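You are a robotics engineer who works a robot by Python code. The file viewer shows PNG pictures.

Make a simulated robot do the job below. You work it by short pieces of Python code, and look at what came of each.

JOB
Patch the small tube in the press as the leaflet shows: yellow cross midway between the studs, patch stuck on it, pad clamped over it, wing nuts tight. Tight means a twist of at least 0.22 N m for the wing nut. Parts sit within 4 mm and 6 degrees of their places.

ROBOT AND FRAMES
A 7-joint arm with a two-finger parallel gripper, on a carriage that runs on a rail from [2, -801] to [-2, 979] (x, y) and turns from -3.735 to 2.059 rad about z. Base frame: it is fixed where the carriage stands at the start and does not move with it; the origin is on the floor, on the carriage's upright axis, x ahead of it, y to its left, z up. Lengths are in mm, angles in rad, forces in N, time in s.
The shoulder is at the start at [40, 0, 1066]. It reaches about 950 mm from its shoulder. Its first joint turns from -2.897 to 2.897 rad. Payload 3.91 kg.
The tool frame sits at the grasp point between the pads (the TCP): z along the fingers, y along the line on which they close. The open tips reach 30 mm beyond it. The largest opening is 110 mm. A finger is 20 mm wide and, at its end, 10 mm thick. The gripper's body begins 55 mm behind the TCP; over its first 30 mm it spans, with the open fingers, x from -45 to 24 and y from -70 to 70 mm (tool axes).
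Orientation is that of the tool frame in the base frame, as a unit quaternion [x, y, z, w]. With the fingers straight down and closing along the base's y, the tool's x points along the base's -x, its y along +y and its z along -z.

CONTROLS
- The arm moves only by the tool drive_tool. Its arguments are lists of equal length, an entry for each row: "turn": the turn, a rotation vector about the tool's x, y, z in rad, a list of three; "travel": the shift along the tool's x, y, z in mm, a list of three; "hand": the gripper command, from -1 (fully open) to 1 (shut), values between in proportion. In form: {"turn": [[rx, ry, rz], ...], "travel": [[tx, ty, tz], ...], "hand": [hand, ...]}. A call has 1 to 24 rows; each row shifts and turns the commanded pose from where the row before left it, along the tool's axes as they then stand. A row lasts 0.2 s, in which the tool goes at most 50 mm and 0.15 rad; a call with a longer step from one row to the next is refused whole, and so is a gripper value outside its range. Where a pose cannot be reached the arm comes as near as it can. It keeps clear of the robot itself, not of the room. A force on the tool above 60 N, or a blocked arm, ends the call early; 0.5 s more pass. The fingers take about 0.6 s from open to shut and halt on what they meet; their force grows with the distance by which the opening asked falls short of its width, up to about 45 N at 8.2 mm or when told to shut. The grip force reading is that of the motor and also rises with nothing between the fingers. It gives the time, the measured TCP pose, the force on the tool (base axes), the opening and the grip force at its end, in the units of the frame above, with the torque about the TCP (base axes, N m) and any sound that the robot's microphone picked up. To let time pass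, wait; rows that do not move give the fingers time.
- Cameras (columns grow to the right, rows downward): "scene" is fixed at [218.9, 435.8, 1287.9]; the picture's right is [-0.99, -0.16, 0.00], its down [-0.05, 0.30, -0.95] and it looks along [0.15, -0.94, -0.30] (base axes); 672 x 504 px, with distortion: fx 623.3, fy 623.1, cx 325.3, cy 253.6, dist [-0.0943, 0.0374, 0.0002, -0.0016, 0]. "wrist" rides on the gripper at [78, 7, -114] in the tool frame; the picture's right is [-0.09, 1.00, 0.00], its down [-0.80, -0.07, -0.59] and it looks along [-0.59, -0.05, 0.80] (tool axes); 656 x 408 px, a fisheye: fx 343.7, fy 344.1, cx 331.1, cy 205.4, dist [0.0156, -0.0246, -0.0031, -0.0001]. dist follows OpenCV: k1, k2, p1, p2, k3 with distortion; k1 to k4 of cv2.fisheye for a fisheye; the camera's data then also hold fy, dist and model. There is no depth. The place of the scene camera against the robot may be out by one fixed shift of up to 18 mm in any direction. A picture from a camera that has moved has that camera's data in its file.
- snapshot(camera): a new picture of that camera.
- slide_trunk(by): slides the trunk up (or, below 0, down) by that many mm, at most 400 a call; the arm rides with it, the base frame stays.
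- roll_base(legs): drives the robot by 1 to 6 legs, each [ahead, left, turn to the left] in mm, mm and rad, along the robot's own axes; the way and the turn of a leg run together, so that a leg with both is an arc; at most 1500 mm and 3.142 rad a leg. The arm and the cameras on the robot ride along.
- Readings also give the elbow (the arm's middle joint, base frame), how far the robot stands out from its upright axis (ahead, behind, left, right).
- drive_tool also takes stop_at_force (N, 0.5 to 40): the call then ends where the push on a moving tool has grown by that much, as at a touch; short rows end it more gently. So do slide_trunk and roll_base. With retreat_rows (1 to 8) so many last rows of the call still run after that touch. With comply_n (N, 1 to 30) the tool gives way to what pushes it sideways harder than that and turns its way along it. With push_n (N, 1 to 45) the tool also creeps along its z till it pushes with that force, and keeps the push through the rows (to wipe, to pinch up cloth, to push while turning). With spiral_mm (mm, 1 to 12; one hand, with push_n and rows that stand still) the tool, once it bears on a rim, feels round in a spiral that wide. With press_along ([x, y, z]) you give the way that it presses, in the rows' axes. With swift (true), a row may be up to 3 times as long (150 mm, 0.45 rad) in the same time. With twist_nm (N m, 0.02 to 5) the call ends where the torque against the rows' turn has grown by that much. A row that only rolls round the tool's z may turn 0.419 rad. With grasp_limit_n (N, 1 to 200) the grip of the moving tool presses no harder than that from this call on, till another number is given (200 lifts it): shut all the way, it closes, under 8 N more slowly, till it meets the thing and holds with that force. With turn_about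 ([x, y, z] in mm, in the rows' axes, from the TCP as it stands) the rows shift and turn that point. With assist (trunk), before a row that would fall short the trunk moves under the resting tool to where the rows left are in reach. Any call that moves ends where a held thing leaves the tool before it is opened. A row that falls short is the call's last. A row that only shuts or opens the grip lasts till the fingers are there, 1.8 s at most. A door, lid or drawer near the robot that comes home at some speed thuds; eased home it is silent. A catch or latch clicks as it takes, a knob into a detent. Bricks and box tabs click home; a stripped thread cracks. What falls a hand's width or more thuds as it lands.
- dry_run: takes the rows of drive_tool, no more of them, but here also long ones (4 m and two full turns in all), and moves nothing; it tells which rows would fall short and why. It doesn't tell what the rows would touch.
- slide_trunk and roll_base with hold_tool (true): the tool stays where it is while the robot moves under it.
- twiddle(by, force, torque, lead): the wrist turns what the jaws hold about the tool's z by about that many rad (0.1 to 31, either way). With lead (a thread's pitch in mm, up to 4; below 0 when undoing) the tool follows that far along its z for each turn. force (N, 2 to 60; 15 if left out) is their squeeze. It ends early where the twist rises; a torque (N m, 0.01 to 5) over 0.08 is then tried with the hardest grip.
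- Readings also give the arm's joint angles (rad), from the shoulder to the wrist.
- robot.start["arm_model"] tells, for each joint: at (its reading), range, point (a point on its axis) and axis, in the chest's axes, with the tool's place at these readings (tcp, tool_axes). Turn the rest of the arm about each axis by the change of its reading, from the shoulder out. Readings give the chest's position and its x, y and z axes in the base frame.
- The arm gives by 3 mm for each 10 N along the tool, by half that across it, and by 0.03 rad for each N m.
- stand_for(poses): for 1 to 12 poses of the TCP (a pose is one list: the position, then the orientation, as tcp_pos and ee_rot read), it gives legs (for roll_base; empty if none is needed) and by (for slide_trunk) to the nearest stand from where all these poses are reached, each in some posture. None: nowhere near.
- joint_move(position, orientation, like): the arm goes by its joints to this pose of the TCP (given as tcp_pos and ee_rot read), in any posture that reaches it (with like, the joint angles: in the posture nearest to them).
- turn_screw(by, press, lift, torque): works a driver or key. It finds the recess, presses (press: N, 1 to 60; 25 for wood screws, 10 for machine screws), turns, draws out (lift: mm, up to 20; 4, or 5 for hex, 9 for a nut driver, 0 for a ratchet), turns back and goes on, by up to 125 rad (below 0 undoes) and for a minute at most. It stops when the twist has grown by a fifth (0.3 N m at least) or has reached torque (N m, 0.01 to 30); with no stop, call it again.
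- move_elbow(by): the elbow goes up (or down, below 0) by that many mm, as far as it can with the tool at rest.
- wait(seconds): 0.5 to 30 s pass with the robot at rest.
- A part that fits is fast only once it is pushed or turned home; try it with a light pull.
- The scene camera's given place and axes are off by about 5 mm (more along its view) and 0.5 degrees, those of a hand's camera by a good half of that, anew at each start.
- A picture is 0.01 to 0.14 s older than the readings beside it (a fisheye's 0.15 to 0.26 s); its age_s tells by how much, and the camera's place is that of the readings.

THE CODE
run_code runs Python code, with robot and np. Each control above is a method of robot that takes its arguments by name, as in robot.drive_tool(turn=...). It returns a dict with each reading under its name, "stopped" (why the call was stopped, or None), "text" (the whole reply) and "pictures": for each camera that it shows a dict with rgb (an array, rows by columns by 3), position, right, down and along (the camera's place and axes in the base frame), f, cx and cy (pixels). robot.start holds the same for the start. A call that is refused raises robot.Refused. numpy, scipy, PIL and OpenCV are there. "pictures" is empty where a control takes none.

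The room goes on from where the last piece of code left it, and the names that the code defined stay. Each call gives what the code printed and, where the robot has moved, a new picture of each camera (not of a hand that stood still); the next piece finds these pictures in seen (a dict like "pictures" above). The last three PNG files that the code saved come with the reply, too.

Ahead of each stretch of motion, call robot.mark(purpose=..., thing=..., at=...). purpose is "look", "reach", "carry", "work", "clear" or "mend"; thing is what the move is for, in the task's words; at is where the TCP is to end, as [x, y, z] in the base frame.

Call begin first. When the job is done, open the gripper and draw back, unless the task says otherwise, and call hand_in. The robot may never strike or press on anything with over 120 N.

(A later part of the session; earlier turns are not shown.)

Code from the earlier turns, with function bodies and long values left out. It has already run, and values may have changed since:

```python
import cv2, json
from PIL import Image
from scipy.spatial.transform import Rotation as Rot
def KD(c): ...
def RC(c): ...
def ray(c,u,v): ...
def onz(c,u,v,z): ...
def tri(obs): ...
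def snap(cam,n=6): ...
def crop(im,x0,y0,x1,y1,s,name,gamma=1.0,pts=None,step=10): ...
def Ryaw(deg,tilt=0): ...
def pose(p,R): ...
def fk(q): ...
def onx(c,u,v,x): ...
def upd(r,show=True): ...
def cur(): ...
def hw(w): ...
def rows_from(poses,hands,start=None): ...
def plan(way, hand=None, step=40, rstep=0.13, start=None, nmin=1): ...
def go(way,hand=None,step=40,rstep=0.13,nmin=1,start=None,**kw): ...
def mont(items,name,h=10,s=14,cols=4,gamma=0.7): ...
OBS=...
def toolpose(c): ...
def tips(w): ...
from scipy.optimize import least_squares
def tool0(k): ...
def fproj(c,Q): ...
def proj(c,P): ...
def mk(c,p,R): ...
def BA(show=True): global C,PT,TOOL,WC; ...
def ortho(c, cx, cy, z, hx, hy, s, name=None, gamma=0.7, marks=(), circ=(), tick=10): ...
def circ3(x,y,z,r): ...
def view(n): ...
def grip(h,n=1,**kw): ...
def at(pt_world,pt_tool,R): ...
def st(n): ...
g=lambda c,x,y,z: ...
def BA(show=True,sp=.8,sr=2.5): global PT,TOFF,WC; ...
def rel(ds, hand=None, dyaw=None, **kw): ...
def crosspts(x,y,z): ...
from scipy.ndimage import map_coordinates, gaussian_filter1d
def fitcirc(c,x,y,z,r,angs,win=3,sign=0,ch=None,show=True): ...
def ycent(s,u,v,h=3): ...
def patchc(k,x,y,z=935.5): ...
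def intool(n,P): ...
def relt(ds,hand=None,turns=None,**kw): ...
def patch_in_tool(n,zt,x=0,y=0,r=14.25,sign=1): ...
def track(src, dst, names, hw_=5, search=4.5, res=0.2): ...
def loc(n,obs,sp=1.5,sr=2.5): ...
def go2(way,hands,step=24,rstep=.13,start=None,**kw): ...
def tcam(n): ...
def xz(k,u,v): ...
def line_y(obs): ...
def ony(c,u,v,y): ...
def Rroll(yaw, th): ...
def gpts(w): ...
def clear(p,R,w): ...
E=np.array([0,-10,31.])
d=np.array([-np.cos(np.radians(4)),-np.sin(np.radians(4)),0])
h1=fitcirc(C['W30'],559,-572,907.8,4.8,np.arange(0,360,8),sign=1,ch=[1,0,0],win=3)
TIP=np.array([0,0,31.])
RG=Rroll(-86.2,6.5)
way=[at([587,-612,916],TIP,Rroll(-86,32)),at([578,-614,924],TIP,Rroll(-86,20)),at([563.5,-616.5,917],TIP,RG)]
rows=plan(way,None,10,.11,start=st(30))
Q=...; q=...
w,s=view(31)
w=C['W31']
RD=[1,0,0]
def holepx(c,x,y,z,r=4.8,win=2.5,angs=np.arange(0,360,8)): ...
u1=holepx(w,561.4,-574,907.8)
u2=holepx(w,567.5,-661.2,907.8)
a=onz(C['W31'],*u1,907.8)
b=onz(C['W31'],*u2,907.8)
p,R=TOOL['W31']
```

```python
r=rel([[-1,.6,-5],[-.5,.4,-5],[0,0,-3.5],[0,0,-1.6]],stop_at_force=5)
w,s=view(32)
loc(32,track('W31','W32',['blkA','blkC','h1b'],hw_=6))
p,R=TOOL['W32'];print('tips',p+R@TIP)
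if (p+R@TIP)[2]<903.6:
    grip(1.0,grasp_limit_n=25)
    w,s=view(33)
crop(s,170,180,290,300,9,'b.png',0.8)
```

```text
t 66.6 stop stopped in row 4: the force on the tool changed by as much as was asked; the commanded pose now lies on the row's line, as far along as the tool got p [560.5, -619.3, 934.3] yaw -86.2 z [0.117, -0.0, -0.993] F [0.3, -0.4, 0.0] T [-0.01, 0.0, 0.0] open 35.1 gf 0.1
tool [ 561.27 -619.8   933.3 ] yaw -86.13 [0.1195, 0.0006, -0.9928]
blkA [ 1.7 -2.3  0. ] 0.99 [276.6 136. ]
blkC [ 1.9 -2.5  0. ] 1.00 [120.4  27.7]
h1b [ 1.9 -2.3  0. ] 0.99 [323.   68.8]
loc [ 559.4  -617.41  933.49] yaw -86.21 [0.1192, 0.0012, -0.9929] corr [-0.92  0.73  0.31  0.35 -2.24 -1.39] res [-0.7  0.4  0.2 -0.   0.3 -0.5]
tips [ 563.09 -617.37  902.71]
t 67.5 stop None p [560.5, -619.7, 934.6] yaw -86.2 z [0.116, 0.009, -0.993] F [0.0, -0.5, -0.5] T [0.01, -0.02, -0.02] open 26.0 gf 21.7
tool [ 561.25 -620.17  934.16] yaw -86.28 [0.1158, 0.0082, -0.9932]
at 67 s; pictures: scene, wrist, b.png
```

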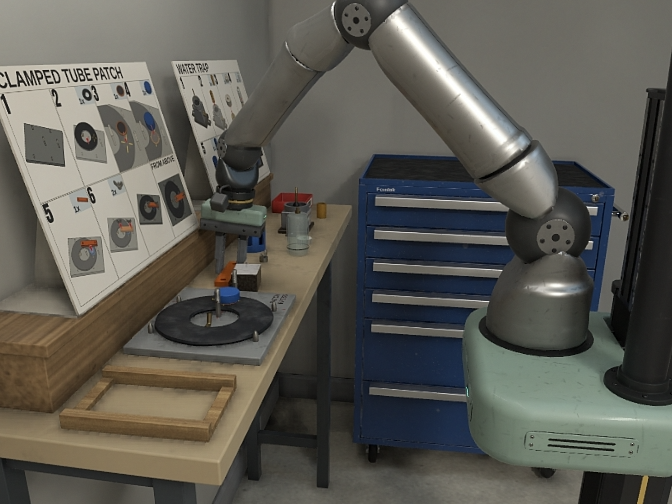

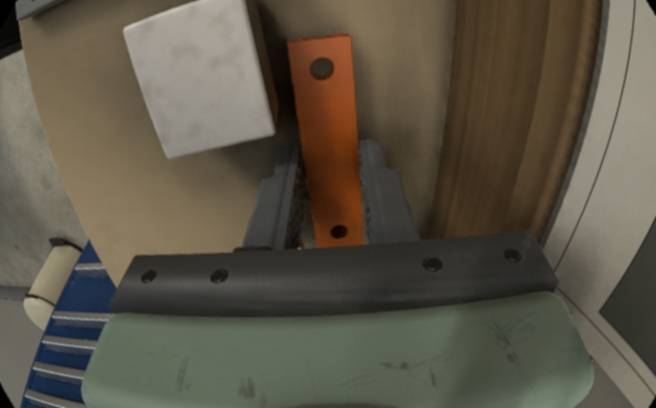

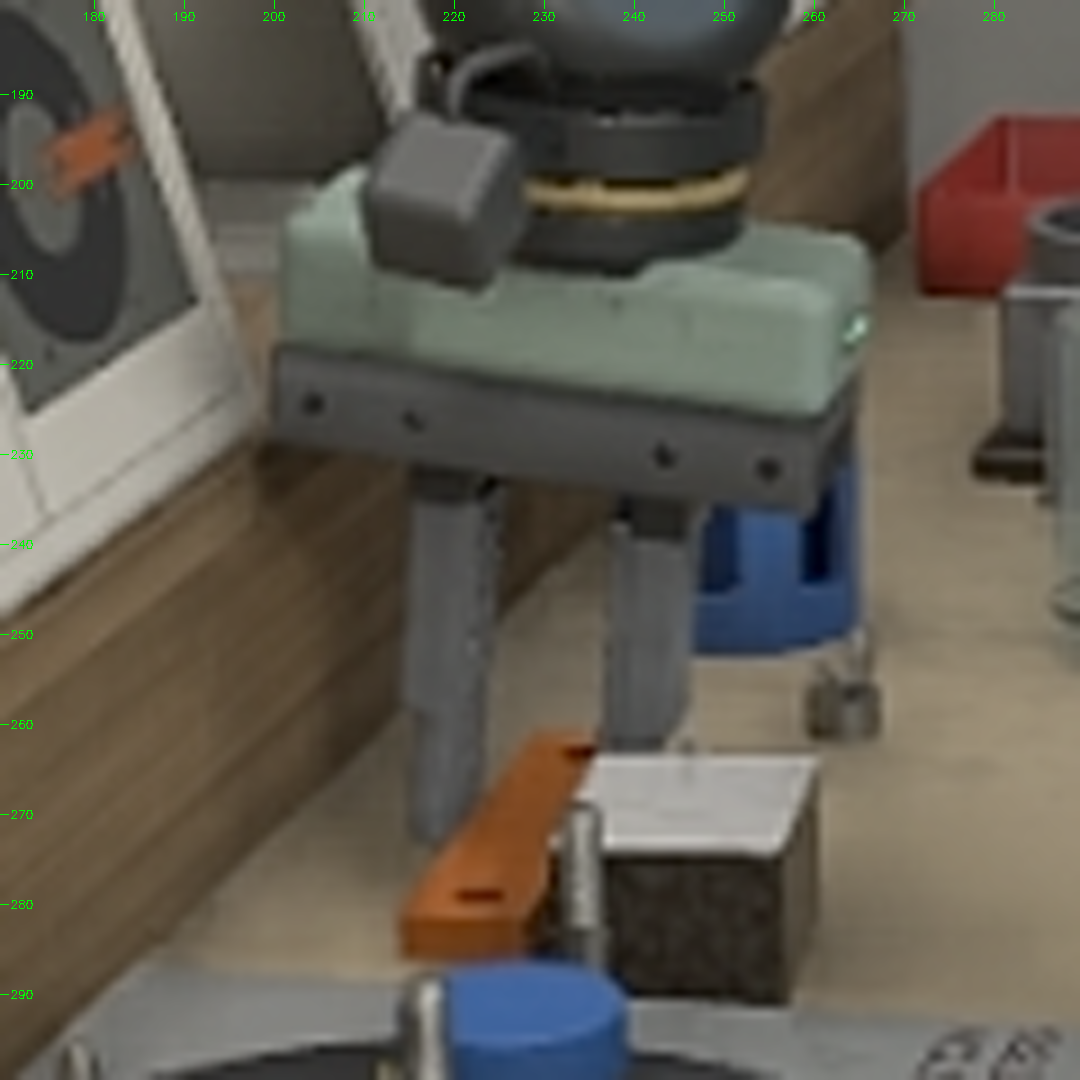

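```python
robot.mark(purpose='carry',thing='clamp bar',at=[512,-454,970])
r=rel([[0,0,3],[0,0,7],[0,0,12],[0,1,14],[-2,4,14]])
w,s=view(34)
def edgefit(c,model,x0,ch,win=2.0,iters=3,prior=None,show=True):
    # model(x)-> (points Nx3, outward normals Nx3, signs N)
    g_=c['rgb'].astype(float)@np.array(ch,float);x=np.array(x0,float)
    for it in range(iters):
        P,N,Sg=model(x);ss=np.arange(-win,win,.04);U=[];D=[]
        for p,n,sg in zip(P,N,Sg):
            uv=proj(c,p+ss[:,None]*n);d_=gaussian_filter1d(map_coordinates(g_,[uv[:,1],uv[:,0]],order=1),6,order=1)
            U.append(uv[np.argmax(sg*d_)]);t_=uv[-1]-uv[0];D.append(t_/np.linalg.norm(t_))
        U=np.array(U);D=np.array(D)
        f=lambda x:np.r_[((proj(c,model(x)[0])-U)*D).sum(1),prior(x) if prior else []]
        s_=least_squares(f,x,loss='cauchy',f_scale=.3);x=s_.x;win=max(1.0,win*.7)
    if show: print('fit',x,'med %.2f'%np.median(np.abs(s_.fun)))
    return x
def barR(x): return Rot.from_rotvec(np.radians(x[3:6]))
def barmodel(x):
    P=[];N=[];Sg=[];hw_,hl,hr=x[6:9]
    for cx in(43.8,-43.8):
        for a in np.arange(0,6.28,.2): n=np.array([np.cos(a),np.sin(a),0]);P.append([cx,0,0]+hr*n);N.append(n);Sg.append(1)
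    for xx in np.arange(14,55,2):
        for sy in(-1,1): P.append([xx,sy*hw_,0]);N.append([0,sy,0]);Sg.append(-1)
    for yy in np.arange(-11,12,2): P.append([hl,yy,0]);N.append([1,0,0]);Sg.append(-1)
    R=barR(x);return R.apply(np.array(P,float))+x[:3],R.apply(np.array(N,float)),Sg
for n in(32,33,34):
    xb=edgefit(tcam(n),barmodel,[2,0,26,6,0,0,13,57,4.8],[1,-.5,-.5])
    print(' world normal',TOOL['W%d'%n][1]@barR(xb).apply([0,0,-1])*57.3)
crop(w,260,20,400,250,5,'a.png',0.7,pts=proj(WC,barmodel(xb)[0]))
crop(s,195,215,255,275,18,'b.png',0.8)
```

```text
t 68.8 stop None p [558.7, -613.0, 983.4] yaw -86.2 z [0.113, 0.009, -0.994] F [0.8, 0.4, -1.3] T [0.0, -0.01, 0.02] open 26.0 gf 21.7
tool [ 559.37 -614.33  983.57] yaw -86.09 [0.1165, 0.0098, -0.9931]
fit [ 2.34  1.03 25.57  6.01  0.53 -0.26 12.93 56.94  4.69] med 0.17
 world normal [-0.81 -0.19 57.29]
fit [ 2.72  0.56 24.6   8.23  0.82 -0.28 12.8  56.92  4.68] med 0.17
 world normal [ 1.62 -0.74 57.27]
fit [ 2.39  0.46 25.59  7.35  0.39 -0.25 12.91 57.89  4.69] med 0.16
 world normal [ 0.67 -0.43 57.29]
at 69 s; pictures: scene, wrist, a.png, b.png
```

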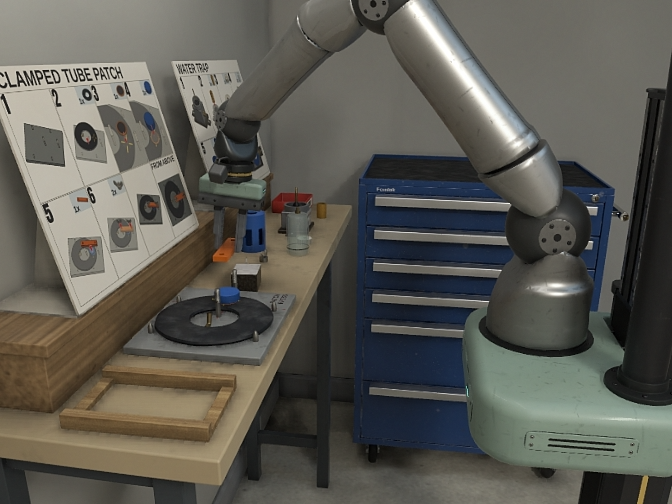

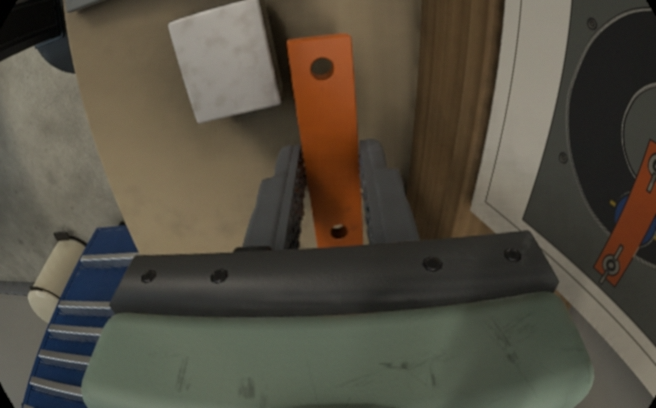

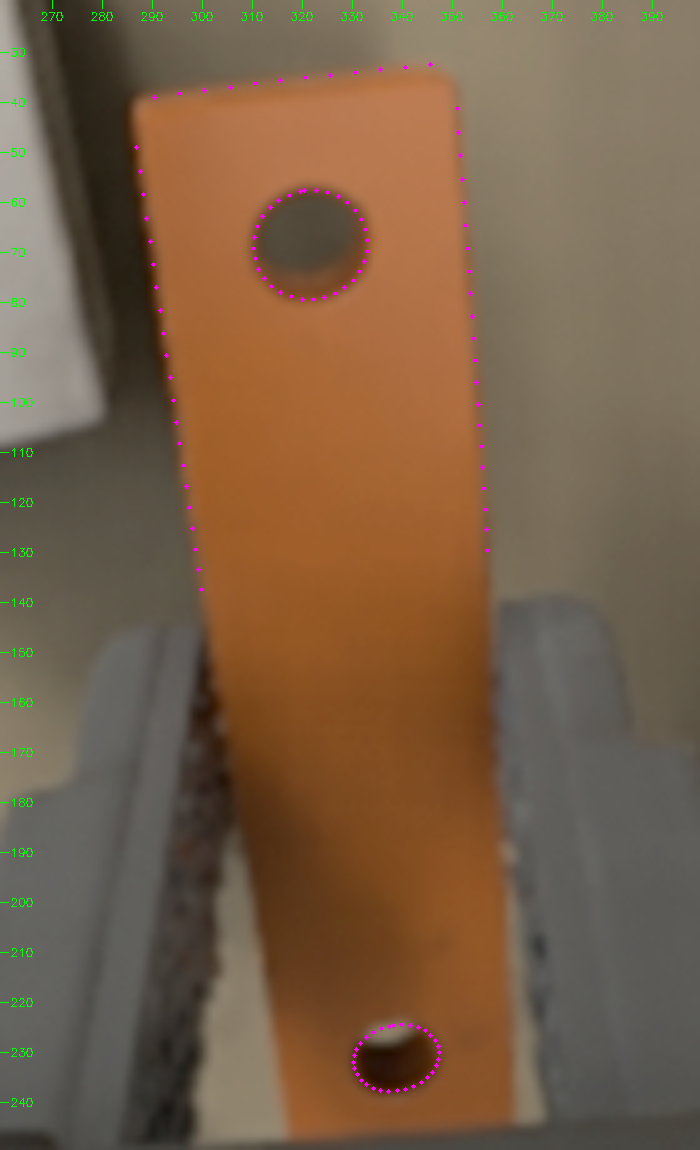

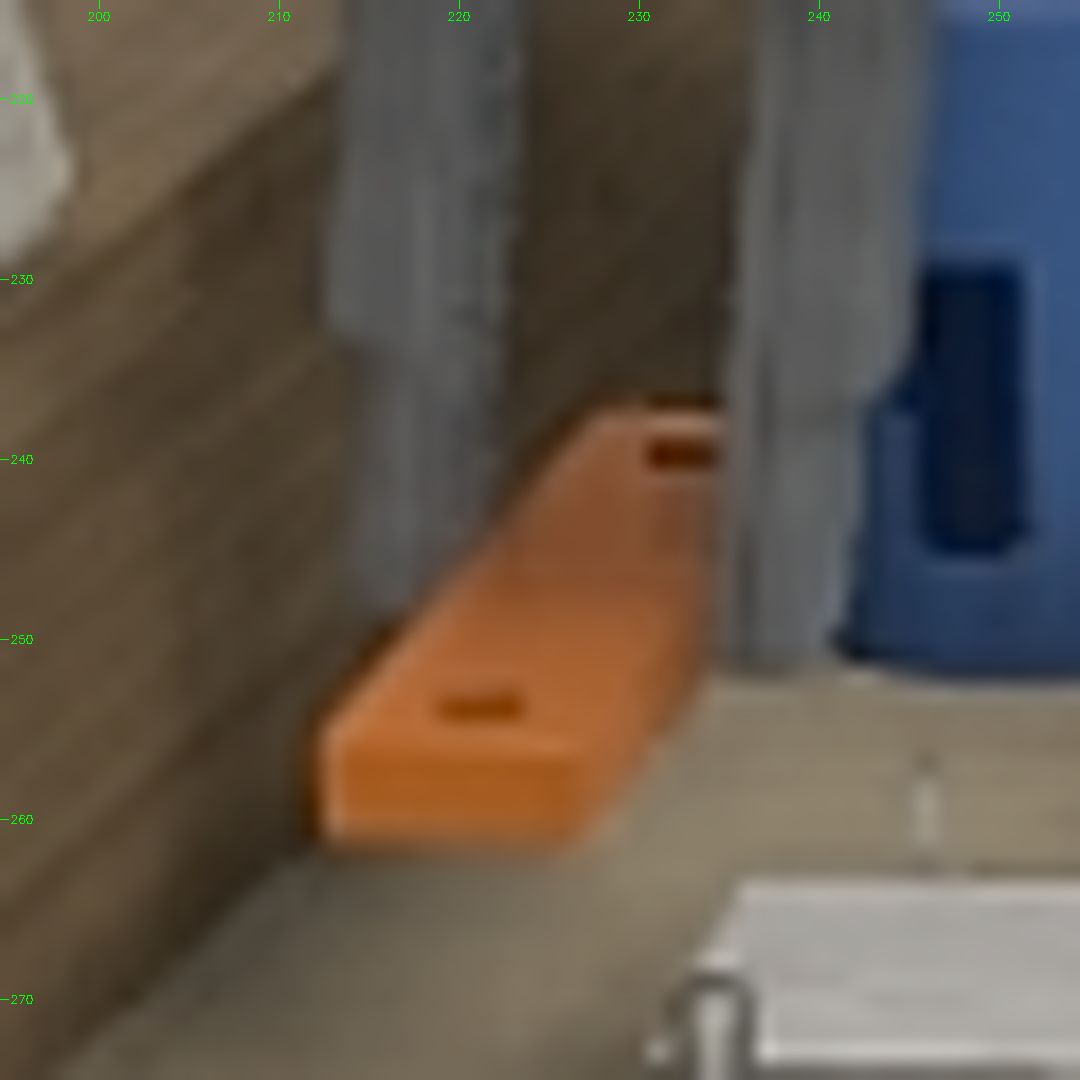

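```python
BT=np.array([2.5,.5,25.4]);BR=Rot.from_rotvec(np.radians([7.0,.45,-.26]));RB=Ryaw(-90)*BR.inv()
loc(34,track('W31','W34',['blkA','blkC'],hw_=4))
go([at([550,-570,980],BT,Ryaw(-87)*BR.inv()),at([520,-475,982],BT,RB),at([513.5,-451.3,977],BT,RB),at([513.5,-451.3,970],BT,RB)],step=18,start=st(34))
w,s=view(35)
o=track('W19','W35',['redend0','redendx'],hw_=4)|track('W10','W35',['pFL'])
mont([(k,w,*proj(w,PT[k])[0]) for k in('redend0','redendx','pFL','top1','top2','blkB','blkC')],'c.png')
crop(w,260,20,400,250,5,'a.png',0.7)
crop(s,195,245,255,305,18,'b.png',0.8)
```

```text
blkA [ 0.7 -1.5  0. ] 1.00 [281.7 103.5]
blkC [-0.3 -1.3  0. ] 1.00 [167.1  22. ]
loc [ 558.27 -613.72  981.07] yaw -86.47 [0.1152, 0.0082, -0.9933] corr [-0.15 -1.06 -2.4  -1.2  -1.11 -6.89] res [-0.4  0.3  0.4 -0.3]
t 71.4 stop None p [508.4, -454.4, 996.0] yaw -89.8 z [0.127, -0.011, -0.992] F [0.4, 0.2, -3.4] T [0.01, 0.0, 0.01] open 26.0 gf 21.5
tool [ 509.   -455.21  995.99] yaw -89.80 [0.1297, -0.0098, -0.9915]
redend0 [ 1.7 -1.3  0. ] 0.98 [179.5 137.2]
redendx [ 0.5 -1.3  0. ] 0.99 [458.8  99.5]
at 71 s; pictures: scene, wrist, c.png, a.png, b.png
```

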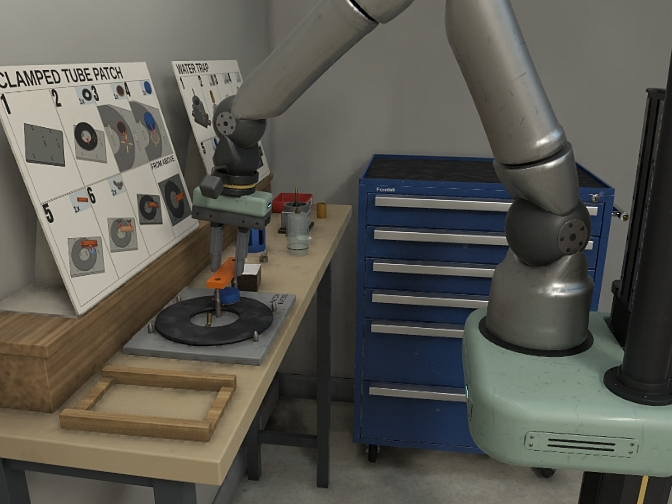

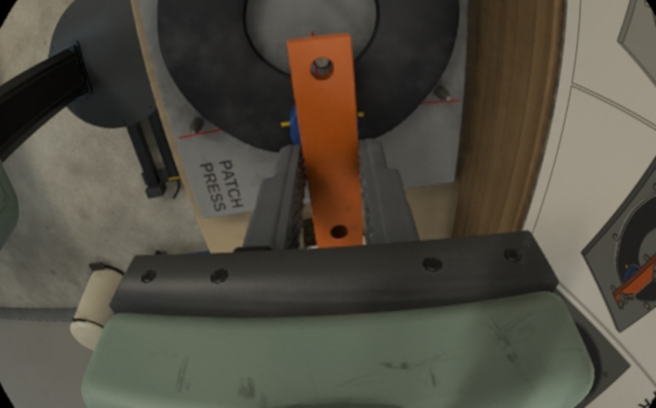

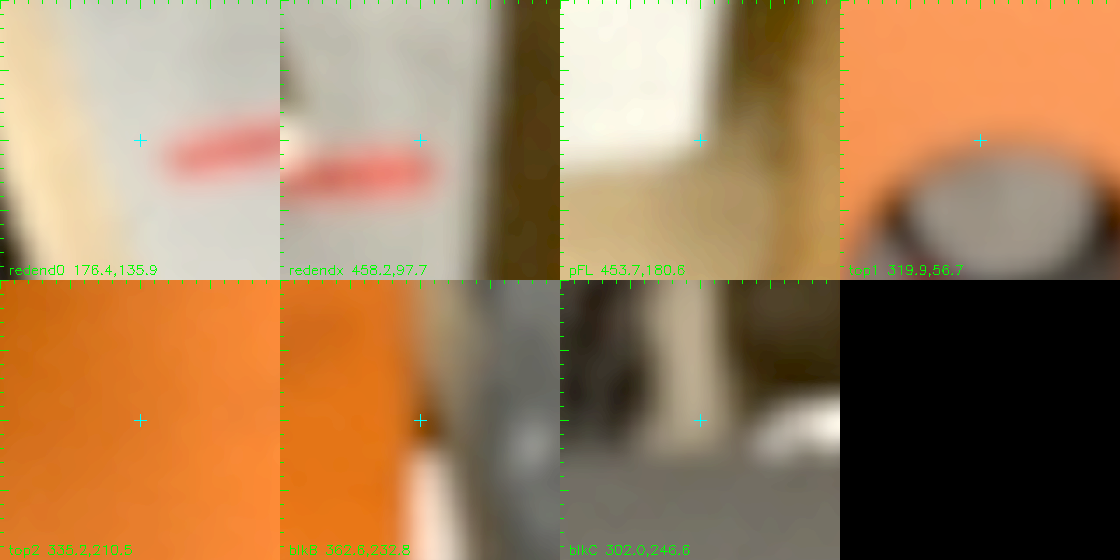

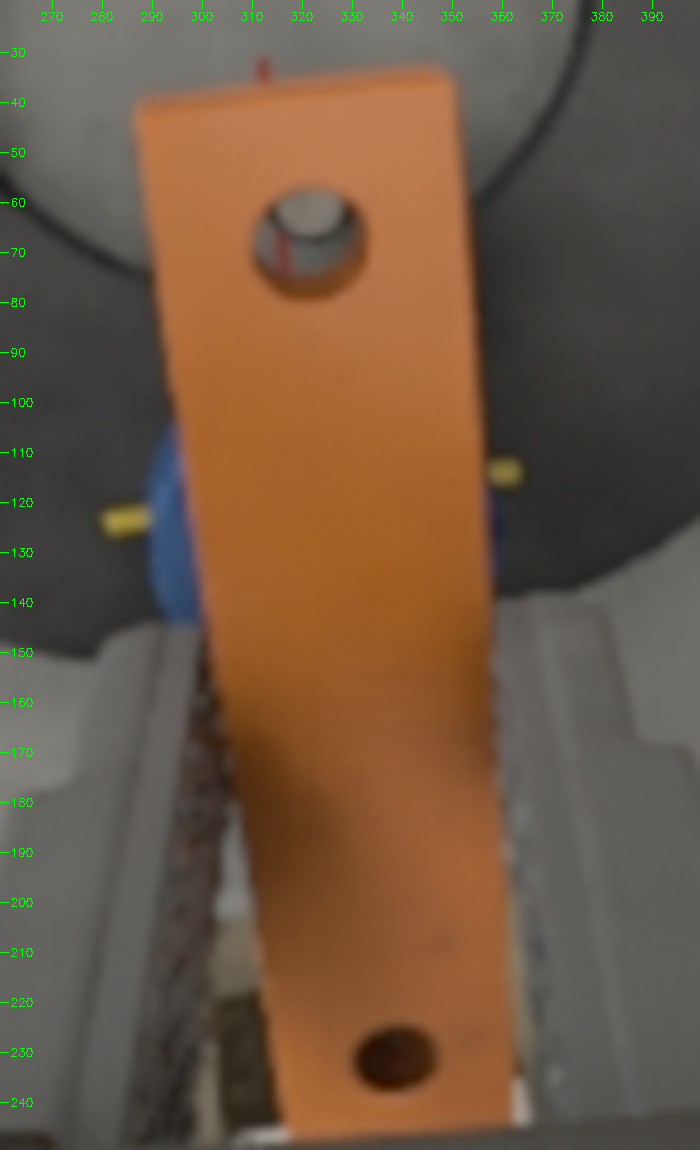

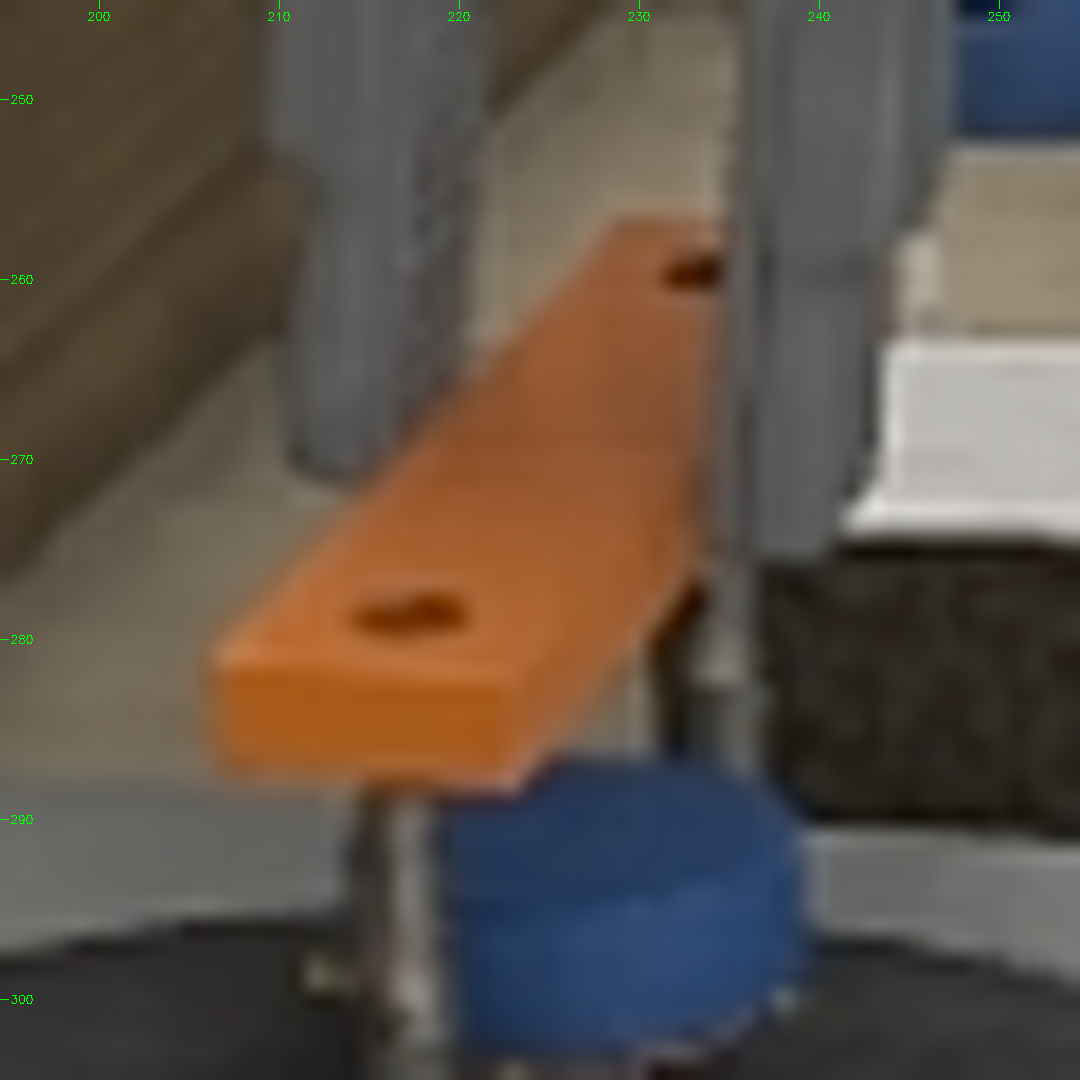

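```python
def barcheck(n):
    xb=edgefit(tcam(n),barmodel,[2.4,.4,25.5,7,.4,-.2,13,57,4.8],[1,-.5,-.5]);p,R=TOOL['W%d'%n]
    print(' normal',R@barR(xb).apply([0,0,-1])*57.3)
    for cx,k in((43.8,'top1'),(-43.8,'top2')):
        h=p+R@(xb[:3]+barR(xb).apply([cx,0,9.6]));print(k,'hole bottom',h,'stud-hole',PT[k]-h)
loc(35,{'redend0':(178.2,137.6),'redendx':(459.2,99.8),'pFL':(454.1,182.2),'top1':(321.6,60.7),'redendy':(312.0,31.0)})
barcheck(35)
p,R=TOOL['W35'];print(proj(C['S35'],[p+R@(BT+BR.apply([c,0,0])) for c in(43.8,-43.8)]))
crop(C['W35'],300,45,345,85,20,'a.png',0.7,pts=proj(C['W35'],circ3(*PT['top1'],3.0)),step=5)
```

```text
loc [ 508.46 -453.25  996.21] yaw -89.77 [0.1272, -0.0125, -0.9918] corr [ 0.3   0.23  0.35 -3.2  -0.04 -0.08] res [ 0.2  0.1 -0.2  0.3  0.1  0.   0.1 -0.3 -0.2 -0. ]
fit [ 2.46  0.44 25.54  4.42  0.2  -0.22 12.93 57.77  4.68] med 0.12
 normal [-2.89  0.54 57.22]
top1 hole bottom [ 512.34 -407.4   960.89] stud-hole [ 1.18 -0.15 -6.22]
top2 hole bottom [ 512.91 -495.    961.74] stud-hole [ 0.65 -0.02 -7.03]
[[217.08 278.66]
 [234.12 259.83]]
at 71 s; pictures: a.png
```

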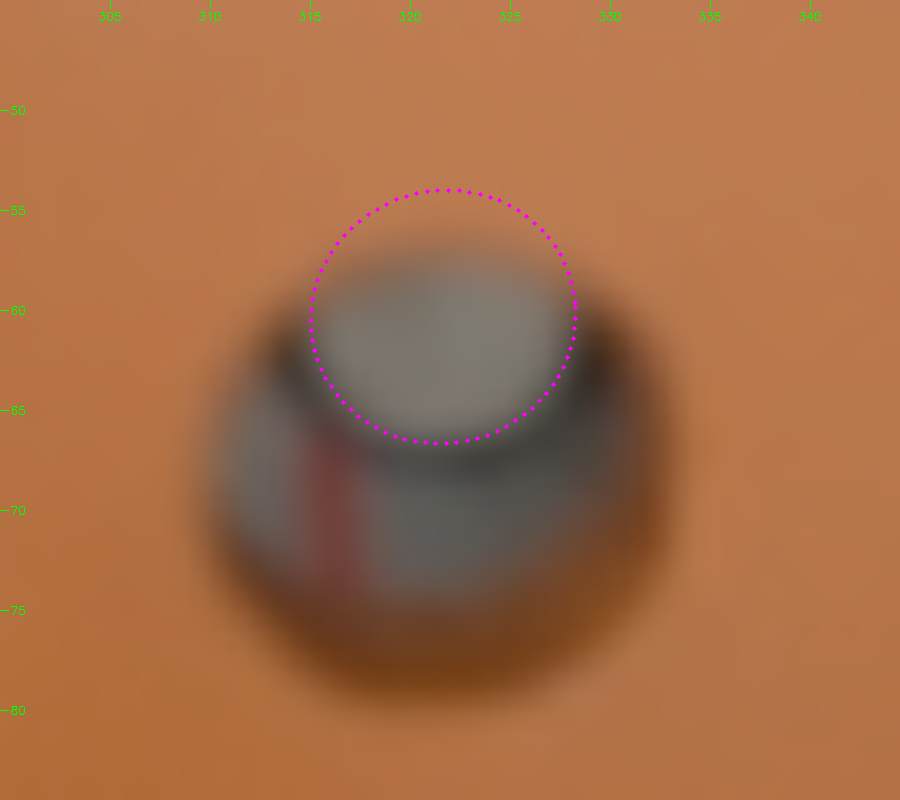

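```python
r=rel([[.8,0,-1.5],[.5,0,-1.5],[0,0,-2],[0,0,-1.5],[0,0,-1.5],[0,0,-2],[0,0,-4],[0,0,-4],[0,0,-4],[0,0,-3]]+[[0,0,-1]]*6,dyaw=[-.15,-.15]+[0]*14,stop_at_force=6)
w,s=view(36)
loc(36,track('W19','W36',['redend0','redendx'],hw_=4)|track('W35','W36',['pFL']))
barcheck(36)
crop(w,260,20,400,250,5,'a.png',0.7)
crop(s,195,250,255,315,16,'b.png',0.8)
```

```text
t 75.0 stop stopped in row 16: the force on the tool changed by as much as was asked; the commanded pose now lies on the row's line, as far along as the tool got p [510.4, -454.0, 969.3] yaw -90.4 z [0.128, -0.008, -0.992] F [0.1, 0.7, 0.5] T [0.06, 0.01, 0.02] open 26.0 gf 21.2
tool [ 510.46 -455.29  969.32] yaw -90.29 [0.1286, -0.0091, -0.9917]
redend0 [ 2.1 -1.1  0. ] 0.98 [167.2 157.9]
redendx [ 0.7 -1.1  0. ] 0.98 [476.3 113.1]
pFL [ 1.1 -1.1  0. ] 0.98 [468.9 201.2]
loc [ 509.17 -453.64  970.59] yaw -90.34 [0.126, -0.008, -0.992] corr [-0.46 -0.08  1.4   0.7   0.14 -0.84] res [-0.1 -0.   0.1  0.2 -0.1 -0.2]
fit [ 0.84  0.36 29.25  5.42 -2.84 -0.26 13.48 58.48  5.05] med 0.14
 normal [-1.79  3.27 57.18]
top1 hole bottom [ 513.8  -409.86  929.54] stud-hole [-0.29  2.3  25.13]
top2 hole bottom [ 513.25 -497.31  934.53] stud-hole [ 0.3   2.29 20.19]
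at 75 s; pictures: scene, wrist, a.png, b.png
```

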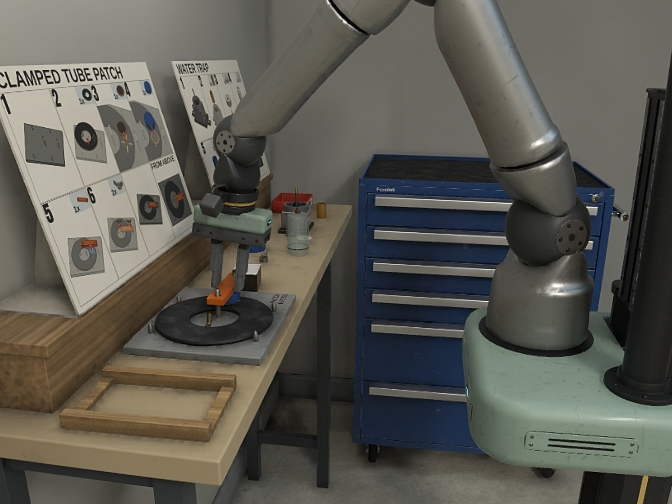

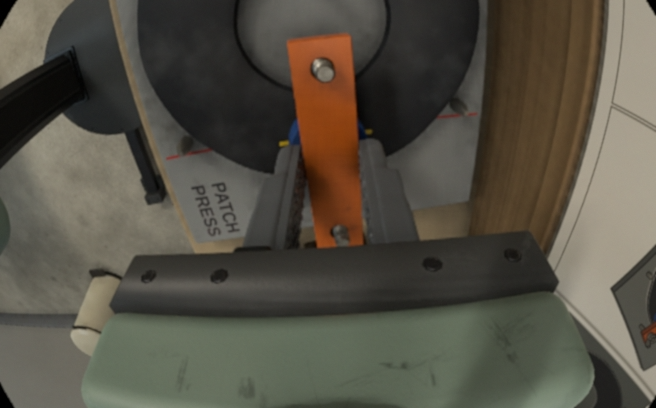

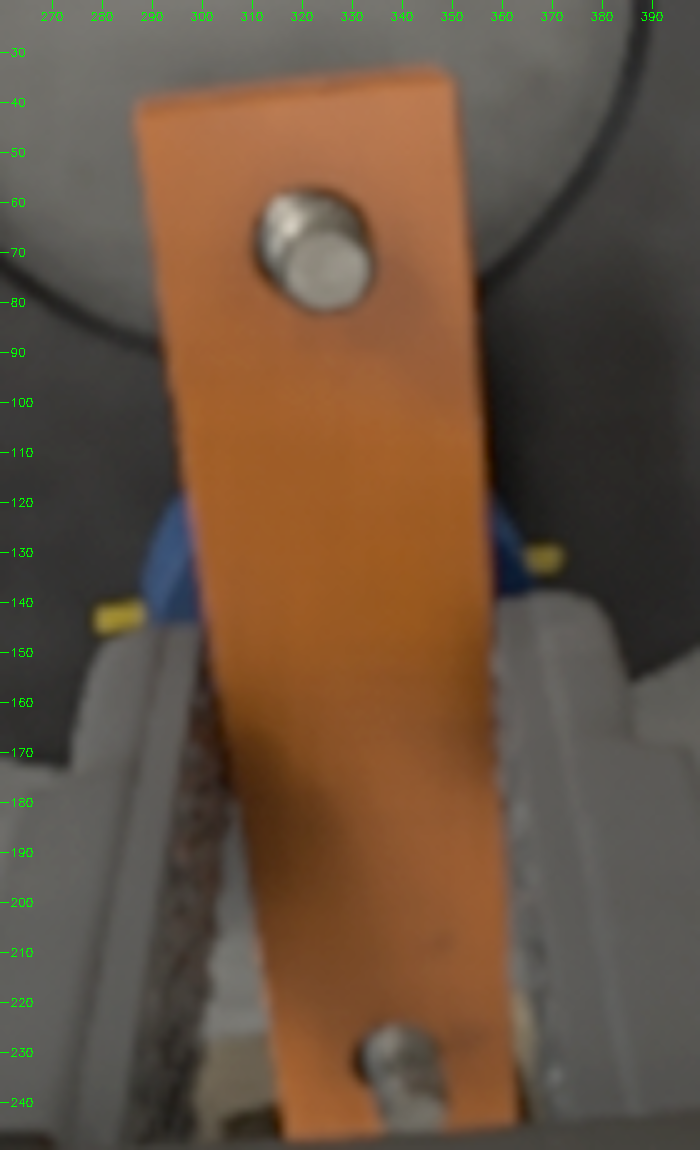

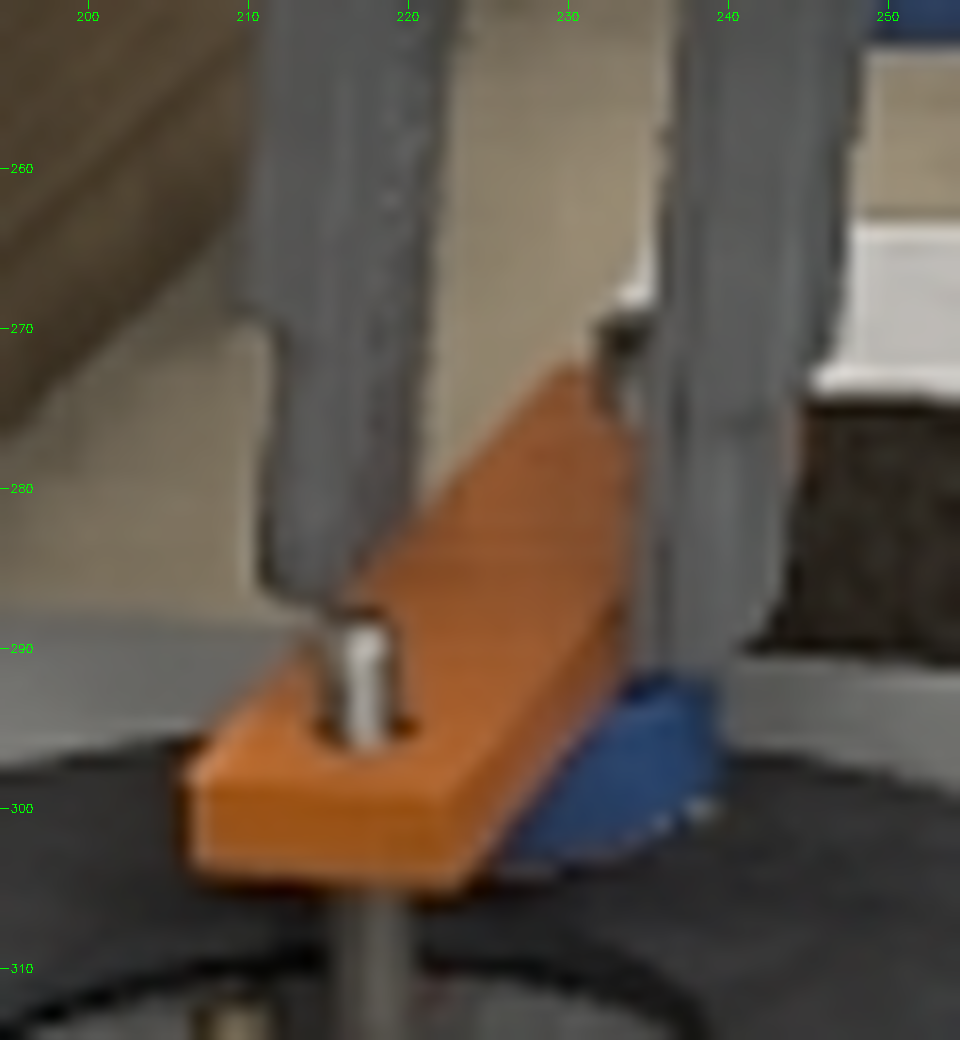

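```python
def sideview(c,P,ang,s=14,hl=26,z0=893,z1=925,off=0,gamma=.7):
    d=np.array([np.sin(np.radians(ang)),-np.cos(np.radians(ang))]);n=np.array([-d[1],d[0]])
    a=(np.arange(2*hl*s)+.5)/s-hl;z=z1-(np.arange((z1-z0)*s)+.5)/s;A,Z=np.meshgrid(a,z)
    uv=proj(c,np.c_[P[0]+A.ravel()*d[0]+off*n[0],P[1]+A.ravel()*d[1]+off*n[1],Z.ravel()]).reshape(*A.shape,2).astype(np.float32)
    im=cv2.remap(c['rgb'],uv[...,0],uv[...,1],cv2.INTER_CUBIC);im=(255*(im/255.)**gamma).astype(np.uint8)
    for k in range(-25,26,5): cv2.line(im,(int((k+hl)*s),0),(int((k+hl)*s),im.shape[0] if k%20==0 else 8),(0,255,0))
    for k in range(int(np.ceil(z0/5)*5),z1,5): v=int((z1-k)*s);cv2.line(im,(0,v),(8,v),(0,255,0));cv2.putText(im,str(k),(10,v+4),0,.4,(0,255,0))
    return im
Image.fromarray(np.vstack([np.hstack([sideview(C['W1'],PT['nutA'],15,off=-1.6),sideview(C['W24'],PT['nutA'],15,off=-1.6)]),np.hstack([sideview(C['W23'],PT['nutA'],15,off=-1.6),sideview(C['W1'],PT['nutB'],1,off=-1.6)])])).save('a.png')
A=PT['nutA'];B=PT['nutB']
Image.fromarray(np.vstack([np.hstack([ortho(C[k],A[0],A[1],916,16,26,12,marks=[A]) for k in ks]) for ks in(('W1','W2'),('W24','W31'))]+[np.hstack([ortho(C[k],B[0],B[1],916,16,26,12,marks=[B]) for k in('W1','W2')])])).save('b.png')
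print('guard top',tri([(C['S0'],251,212),(C['W1'],121,243)]),'nipple',tri([(C['S0'],297,206.5),(C['W1'],67,150)]))
```

```text
guard top (array([ 565.53, -788.48,  974.96]), [array([0.4, 0.3]), array([0.2, 1.2])]) nipple (array([ 465.99, -776.3 ,  994.07]), [array([0.3, 0.1]), array([0.4, 0.9])])
at 75 s; pictures: a.png, b.png
```

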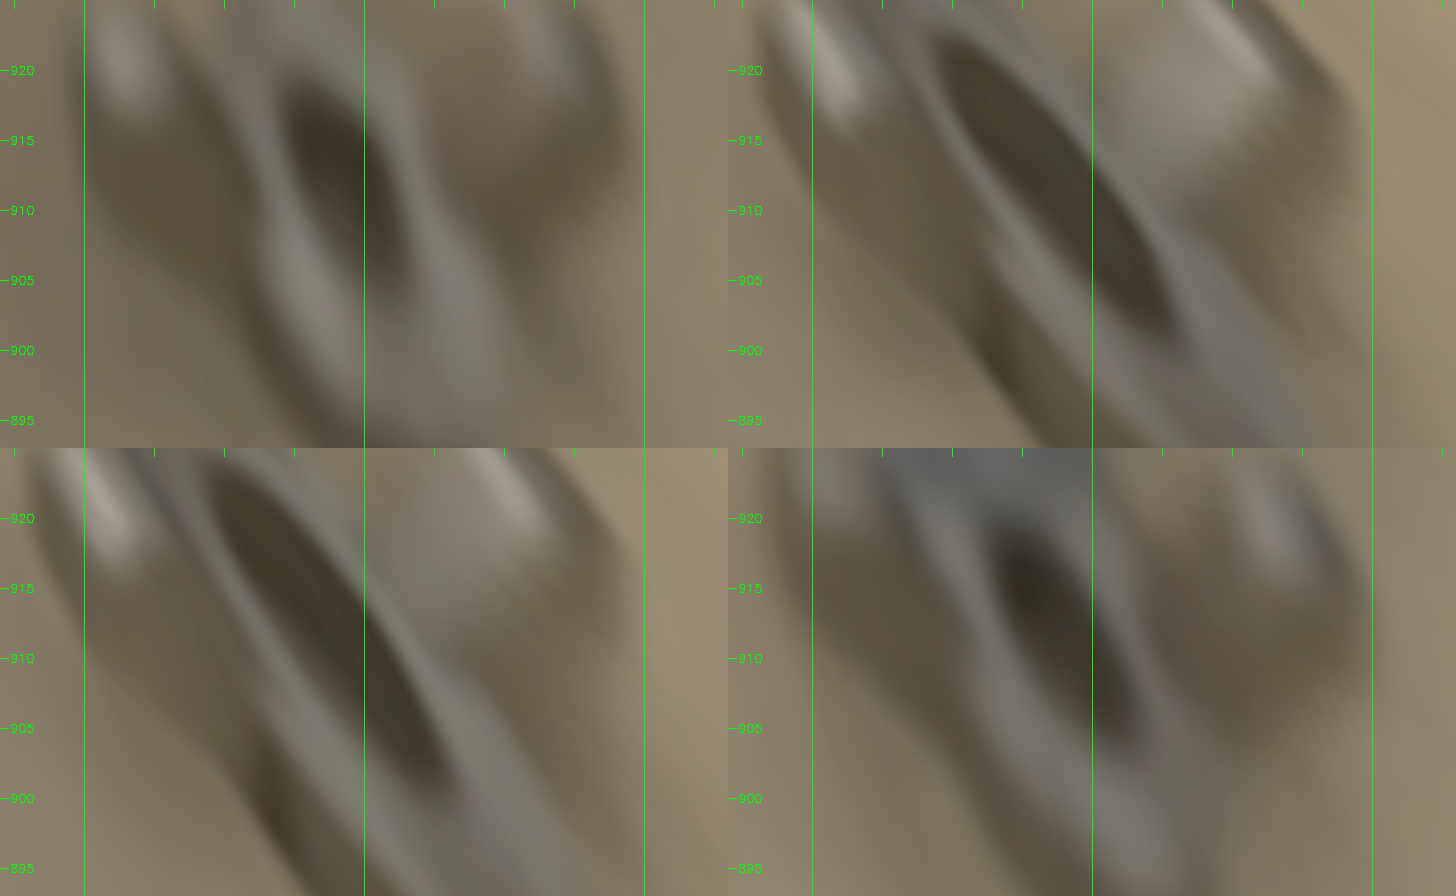

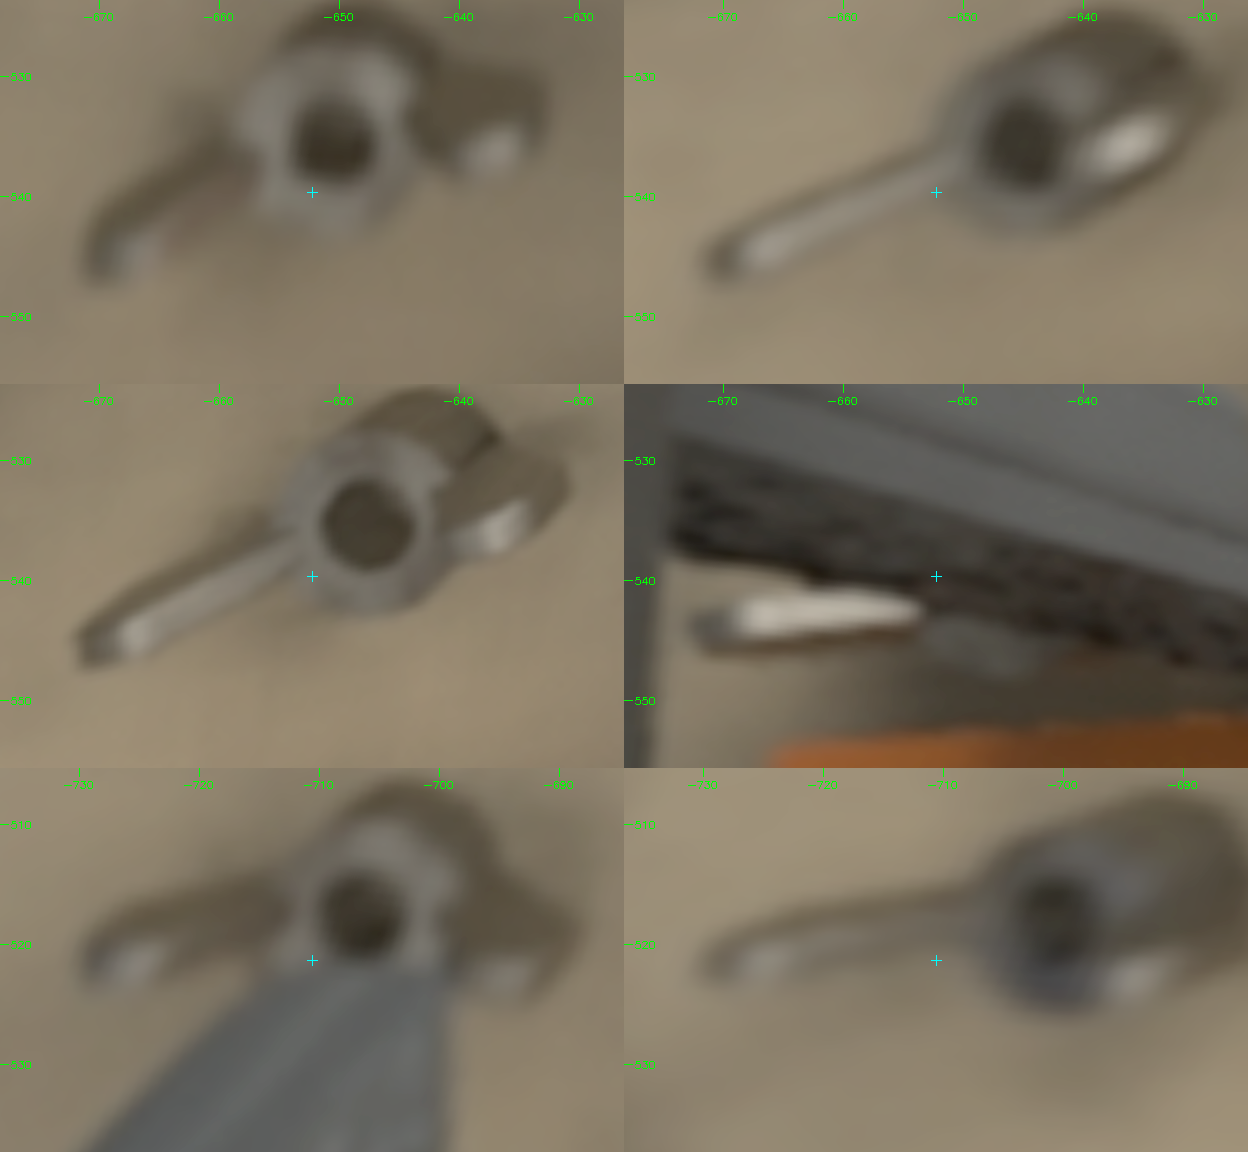

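```python
p,R=cur()
robot.mark(purpose='clear',thing='clamp bar',at=(p+[0,0,30]).tolist())
grip(hw(33))
robot.mark(purpose='reach',thing='wing nut',at=[540,-653,932.5])
go([(p+[-1.5,0,20],R),([514,-480,1001],Rroll(-88,5)),([535,-615,990],Ryaw(-77)),([540.3,-653,966],Ryaw(-74.2)),([540.5,-654,948],Ryaw(-74.2))],step=22)
w,s=view(37)
ortho(w,540,-640,907.8,45,60,10,'a.png',marks=[A]);
crop(s,190,255,270,325,14,'b.png',0.8,step=5)
```

```text
t 75.5 stop None p [510.4, -454.1, 969.3] yaw -90.4 z [0.128, -0.008, -0.992] F [0.4, 0.0, 0.4] T [-0.04, -0.05, -0.02] open 33.1 gf 0.0
t 78.4 stop None p [539.1, -653.8, 947.9] yaw -73.9 z [-0.005, -0.004, -1.0] F [0.2, 0.3, 0.9] T [0.0, 0.03, 0.01] open 33.1 gf 0.0
tool [ 539.85 -654.43  947.82] yaw -73.98 [-0.0024, -0.006, -1.0]
at 78 s; pictures: scene, wrist, a.png, b.png
```

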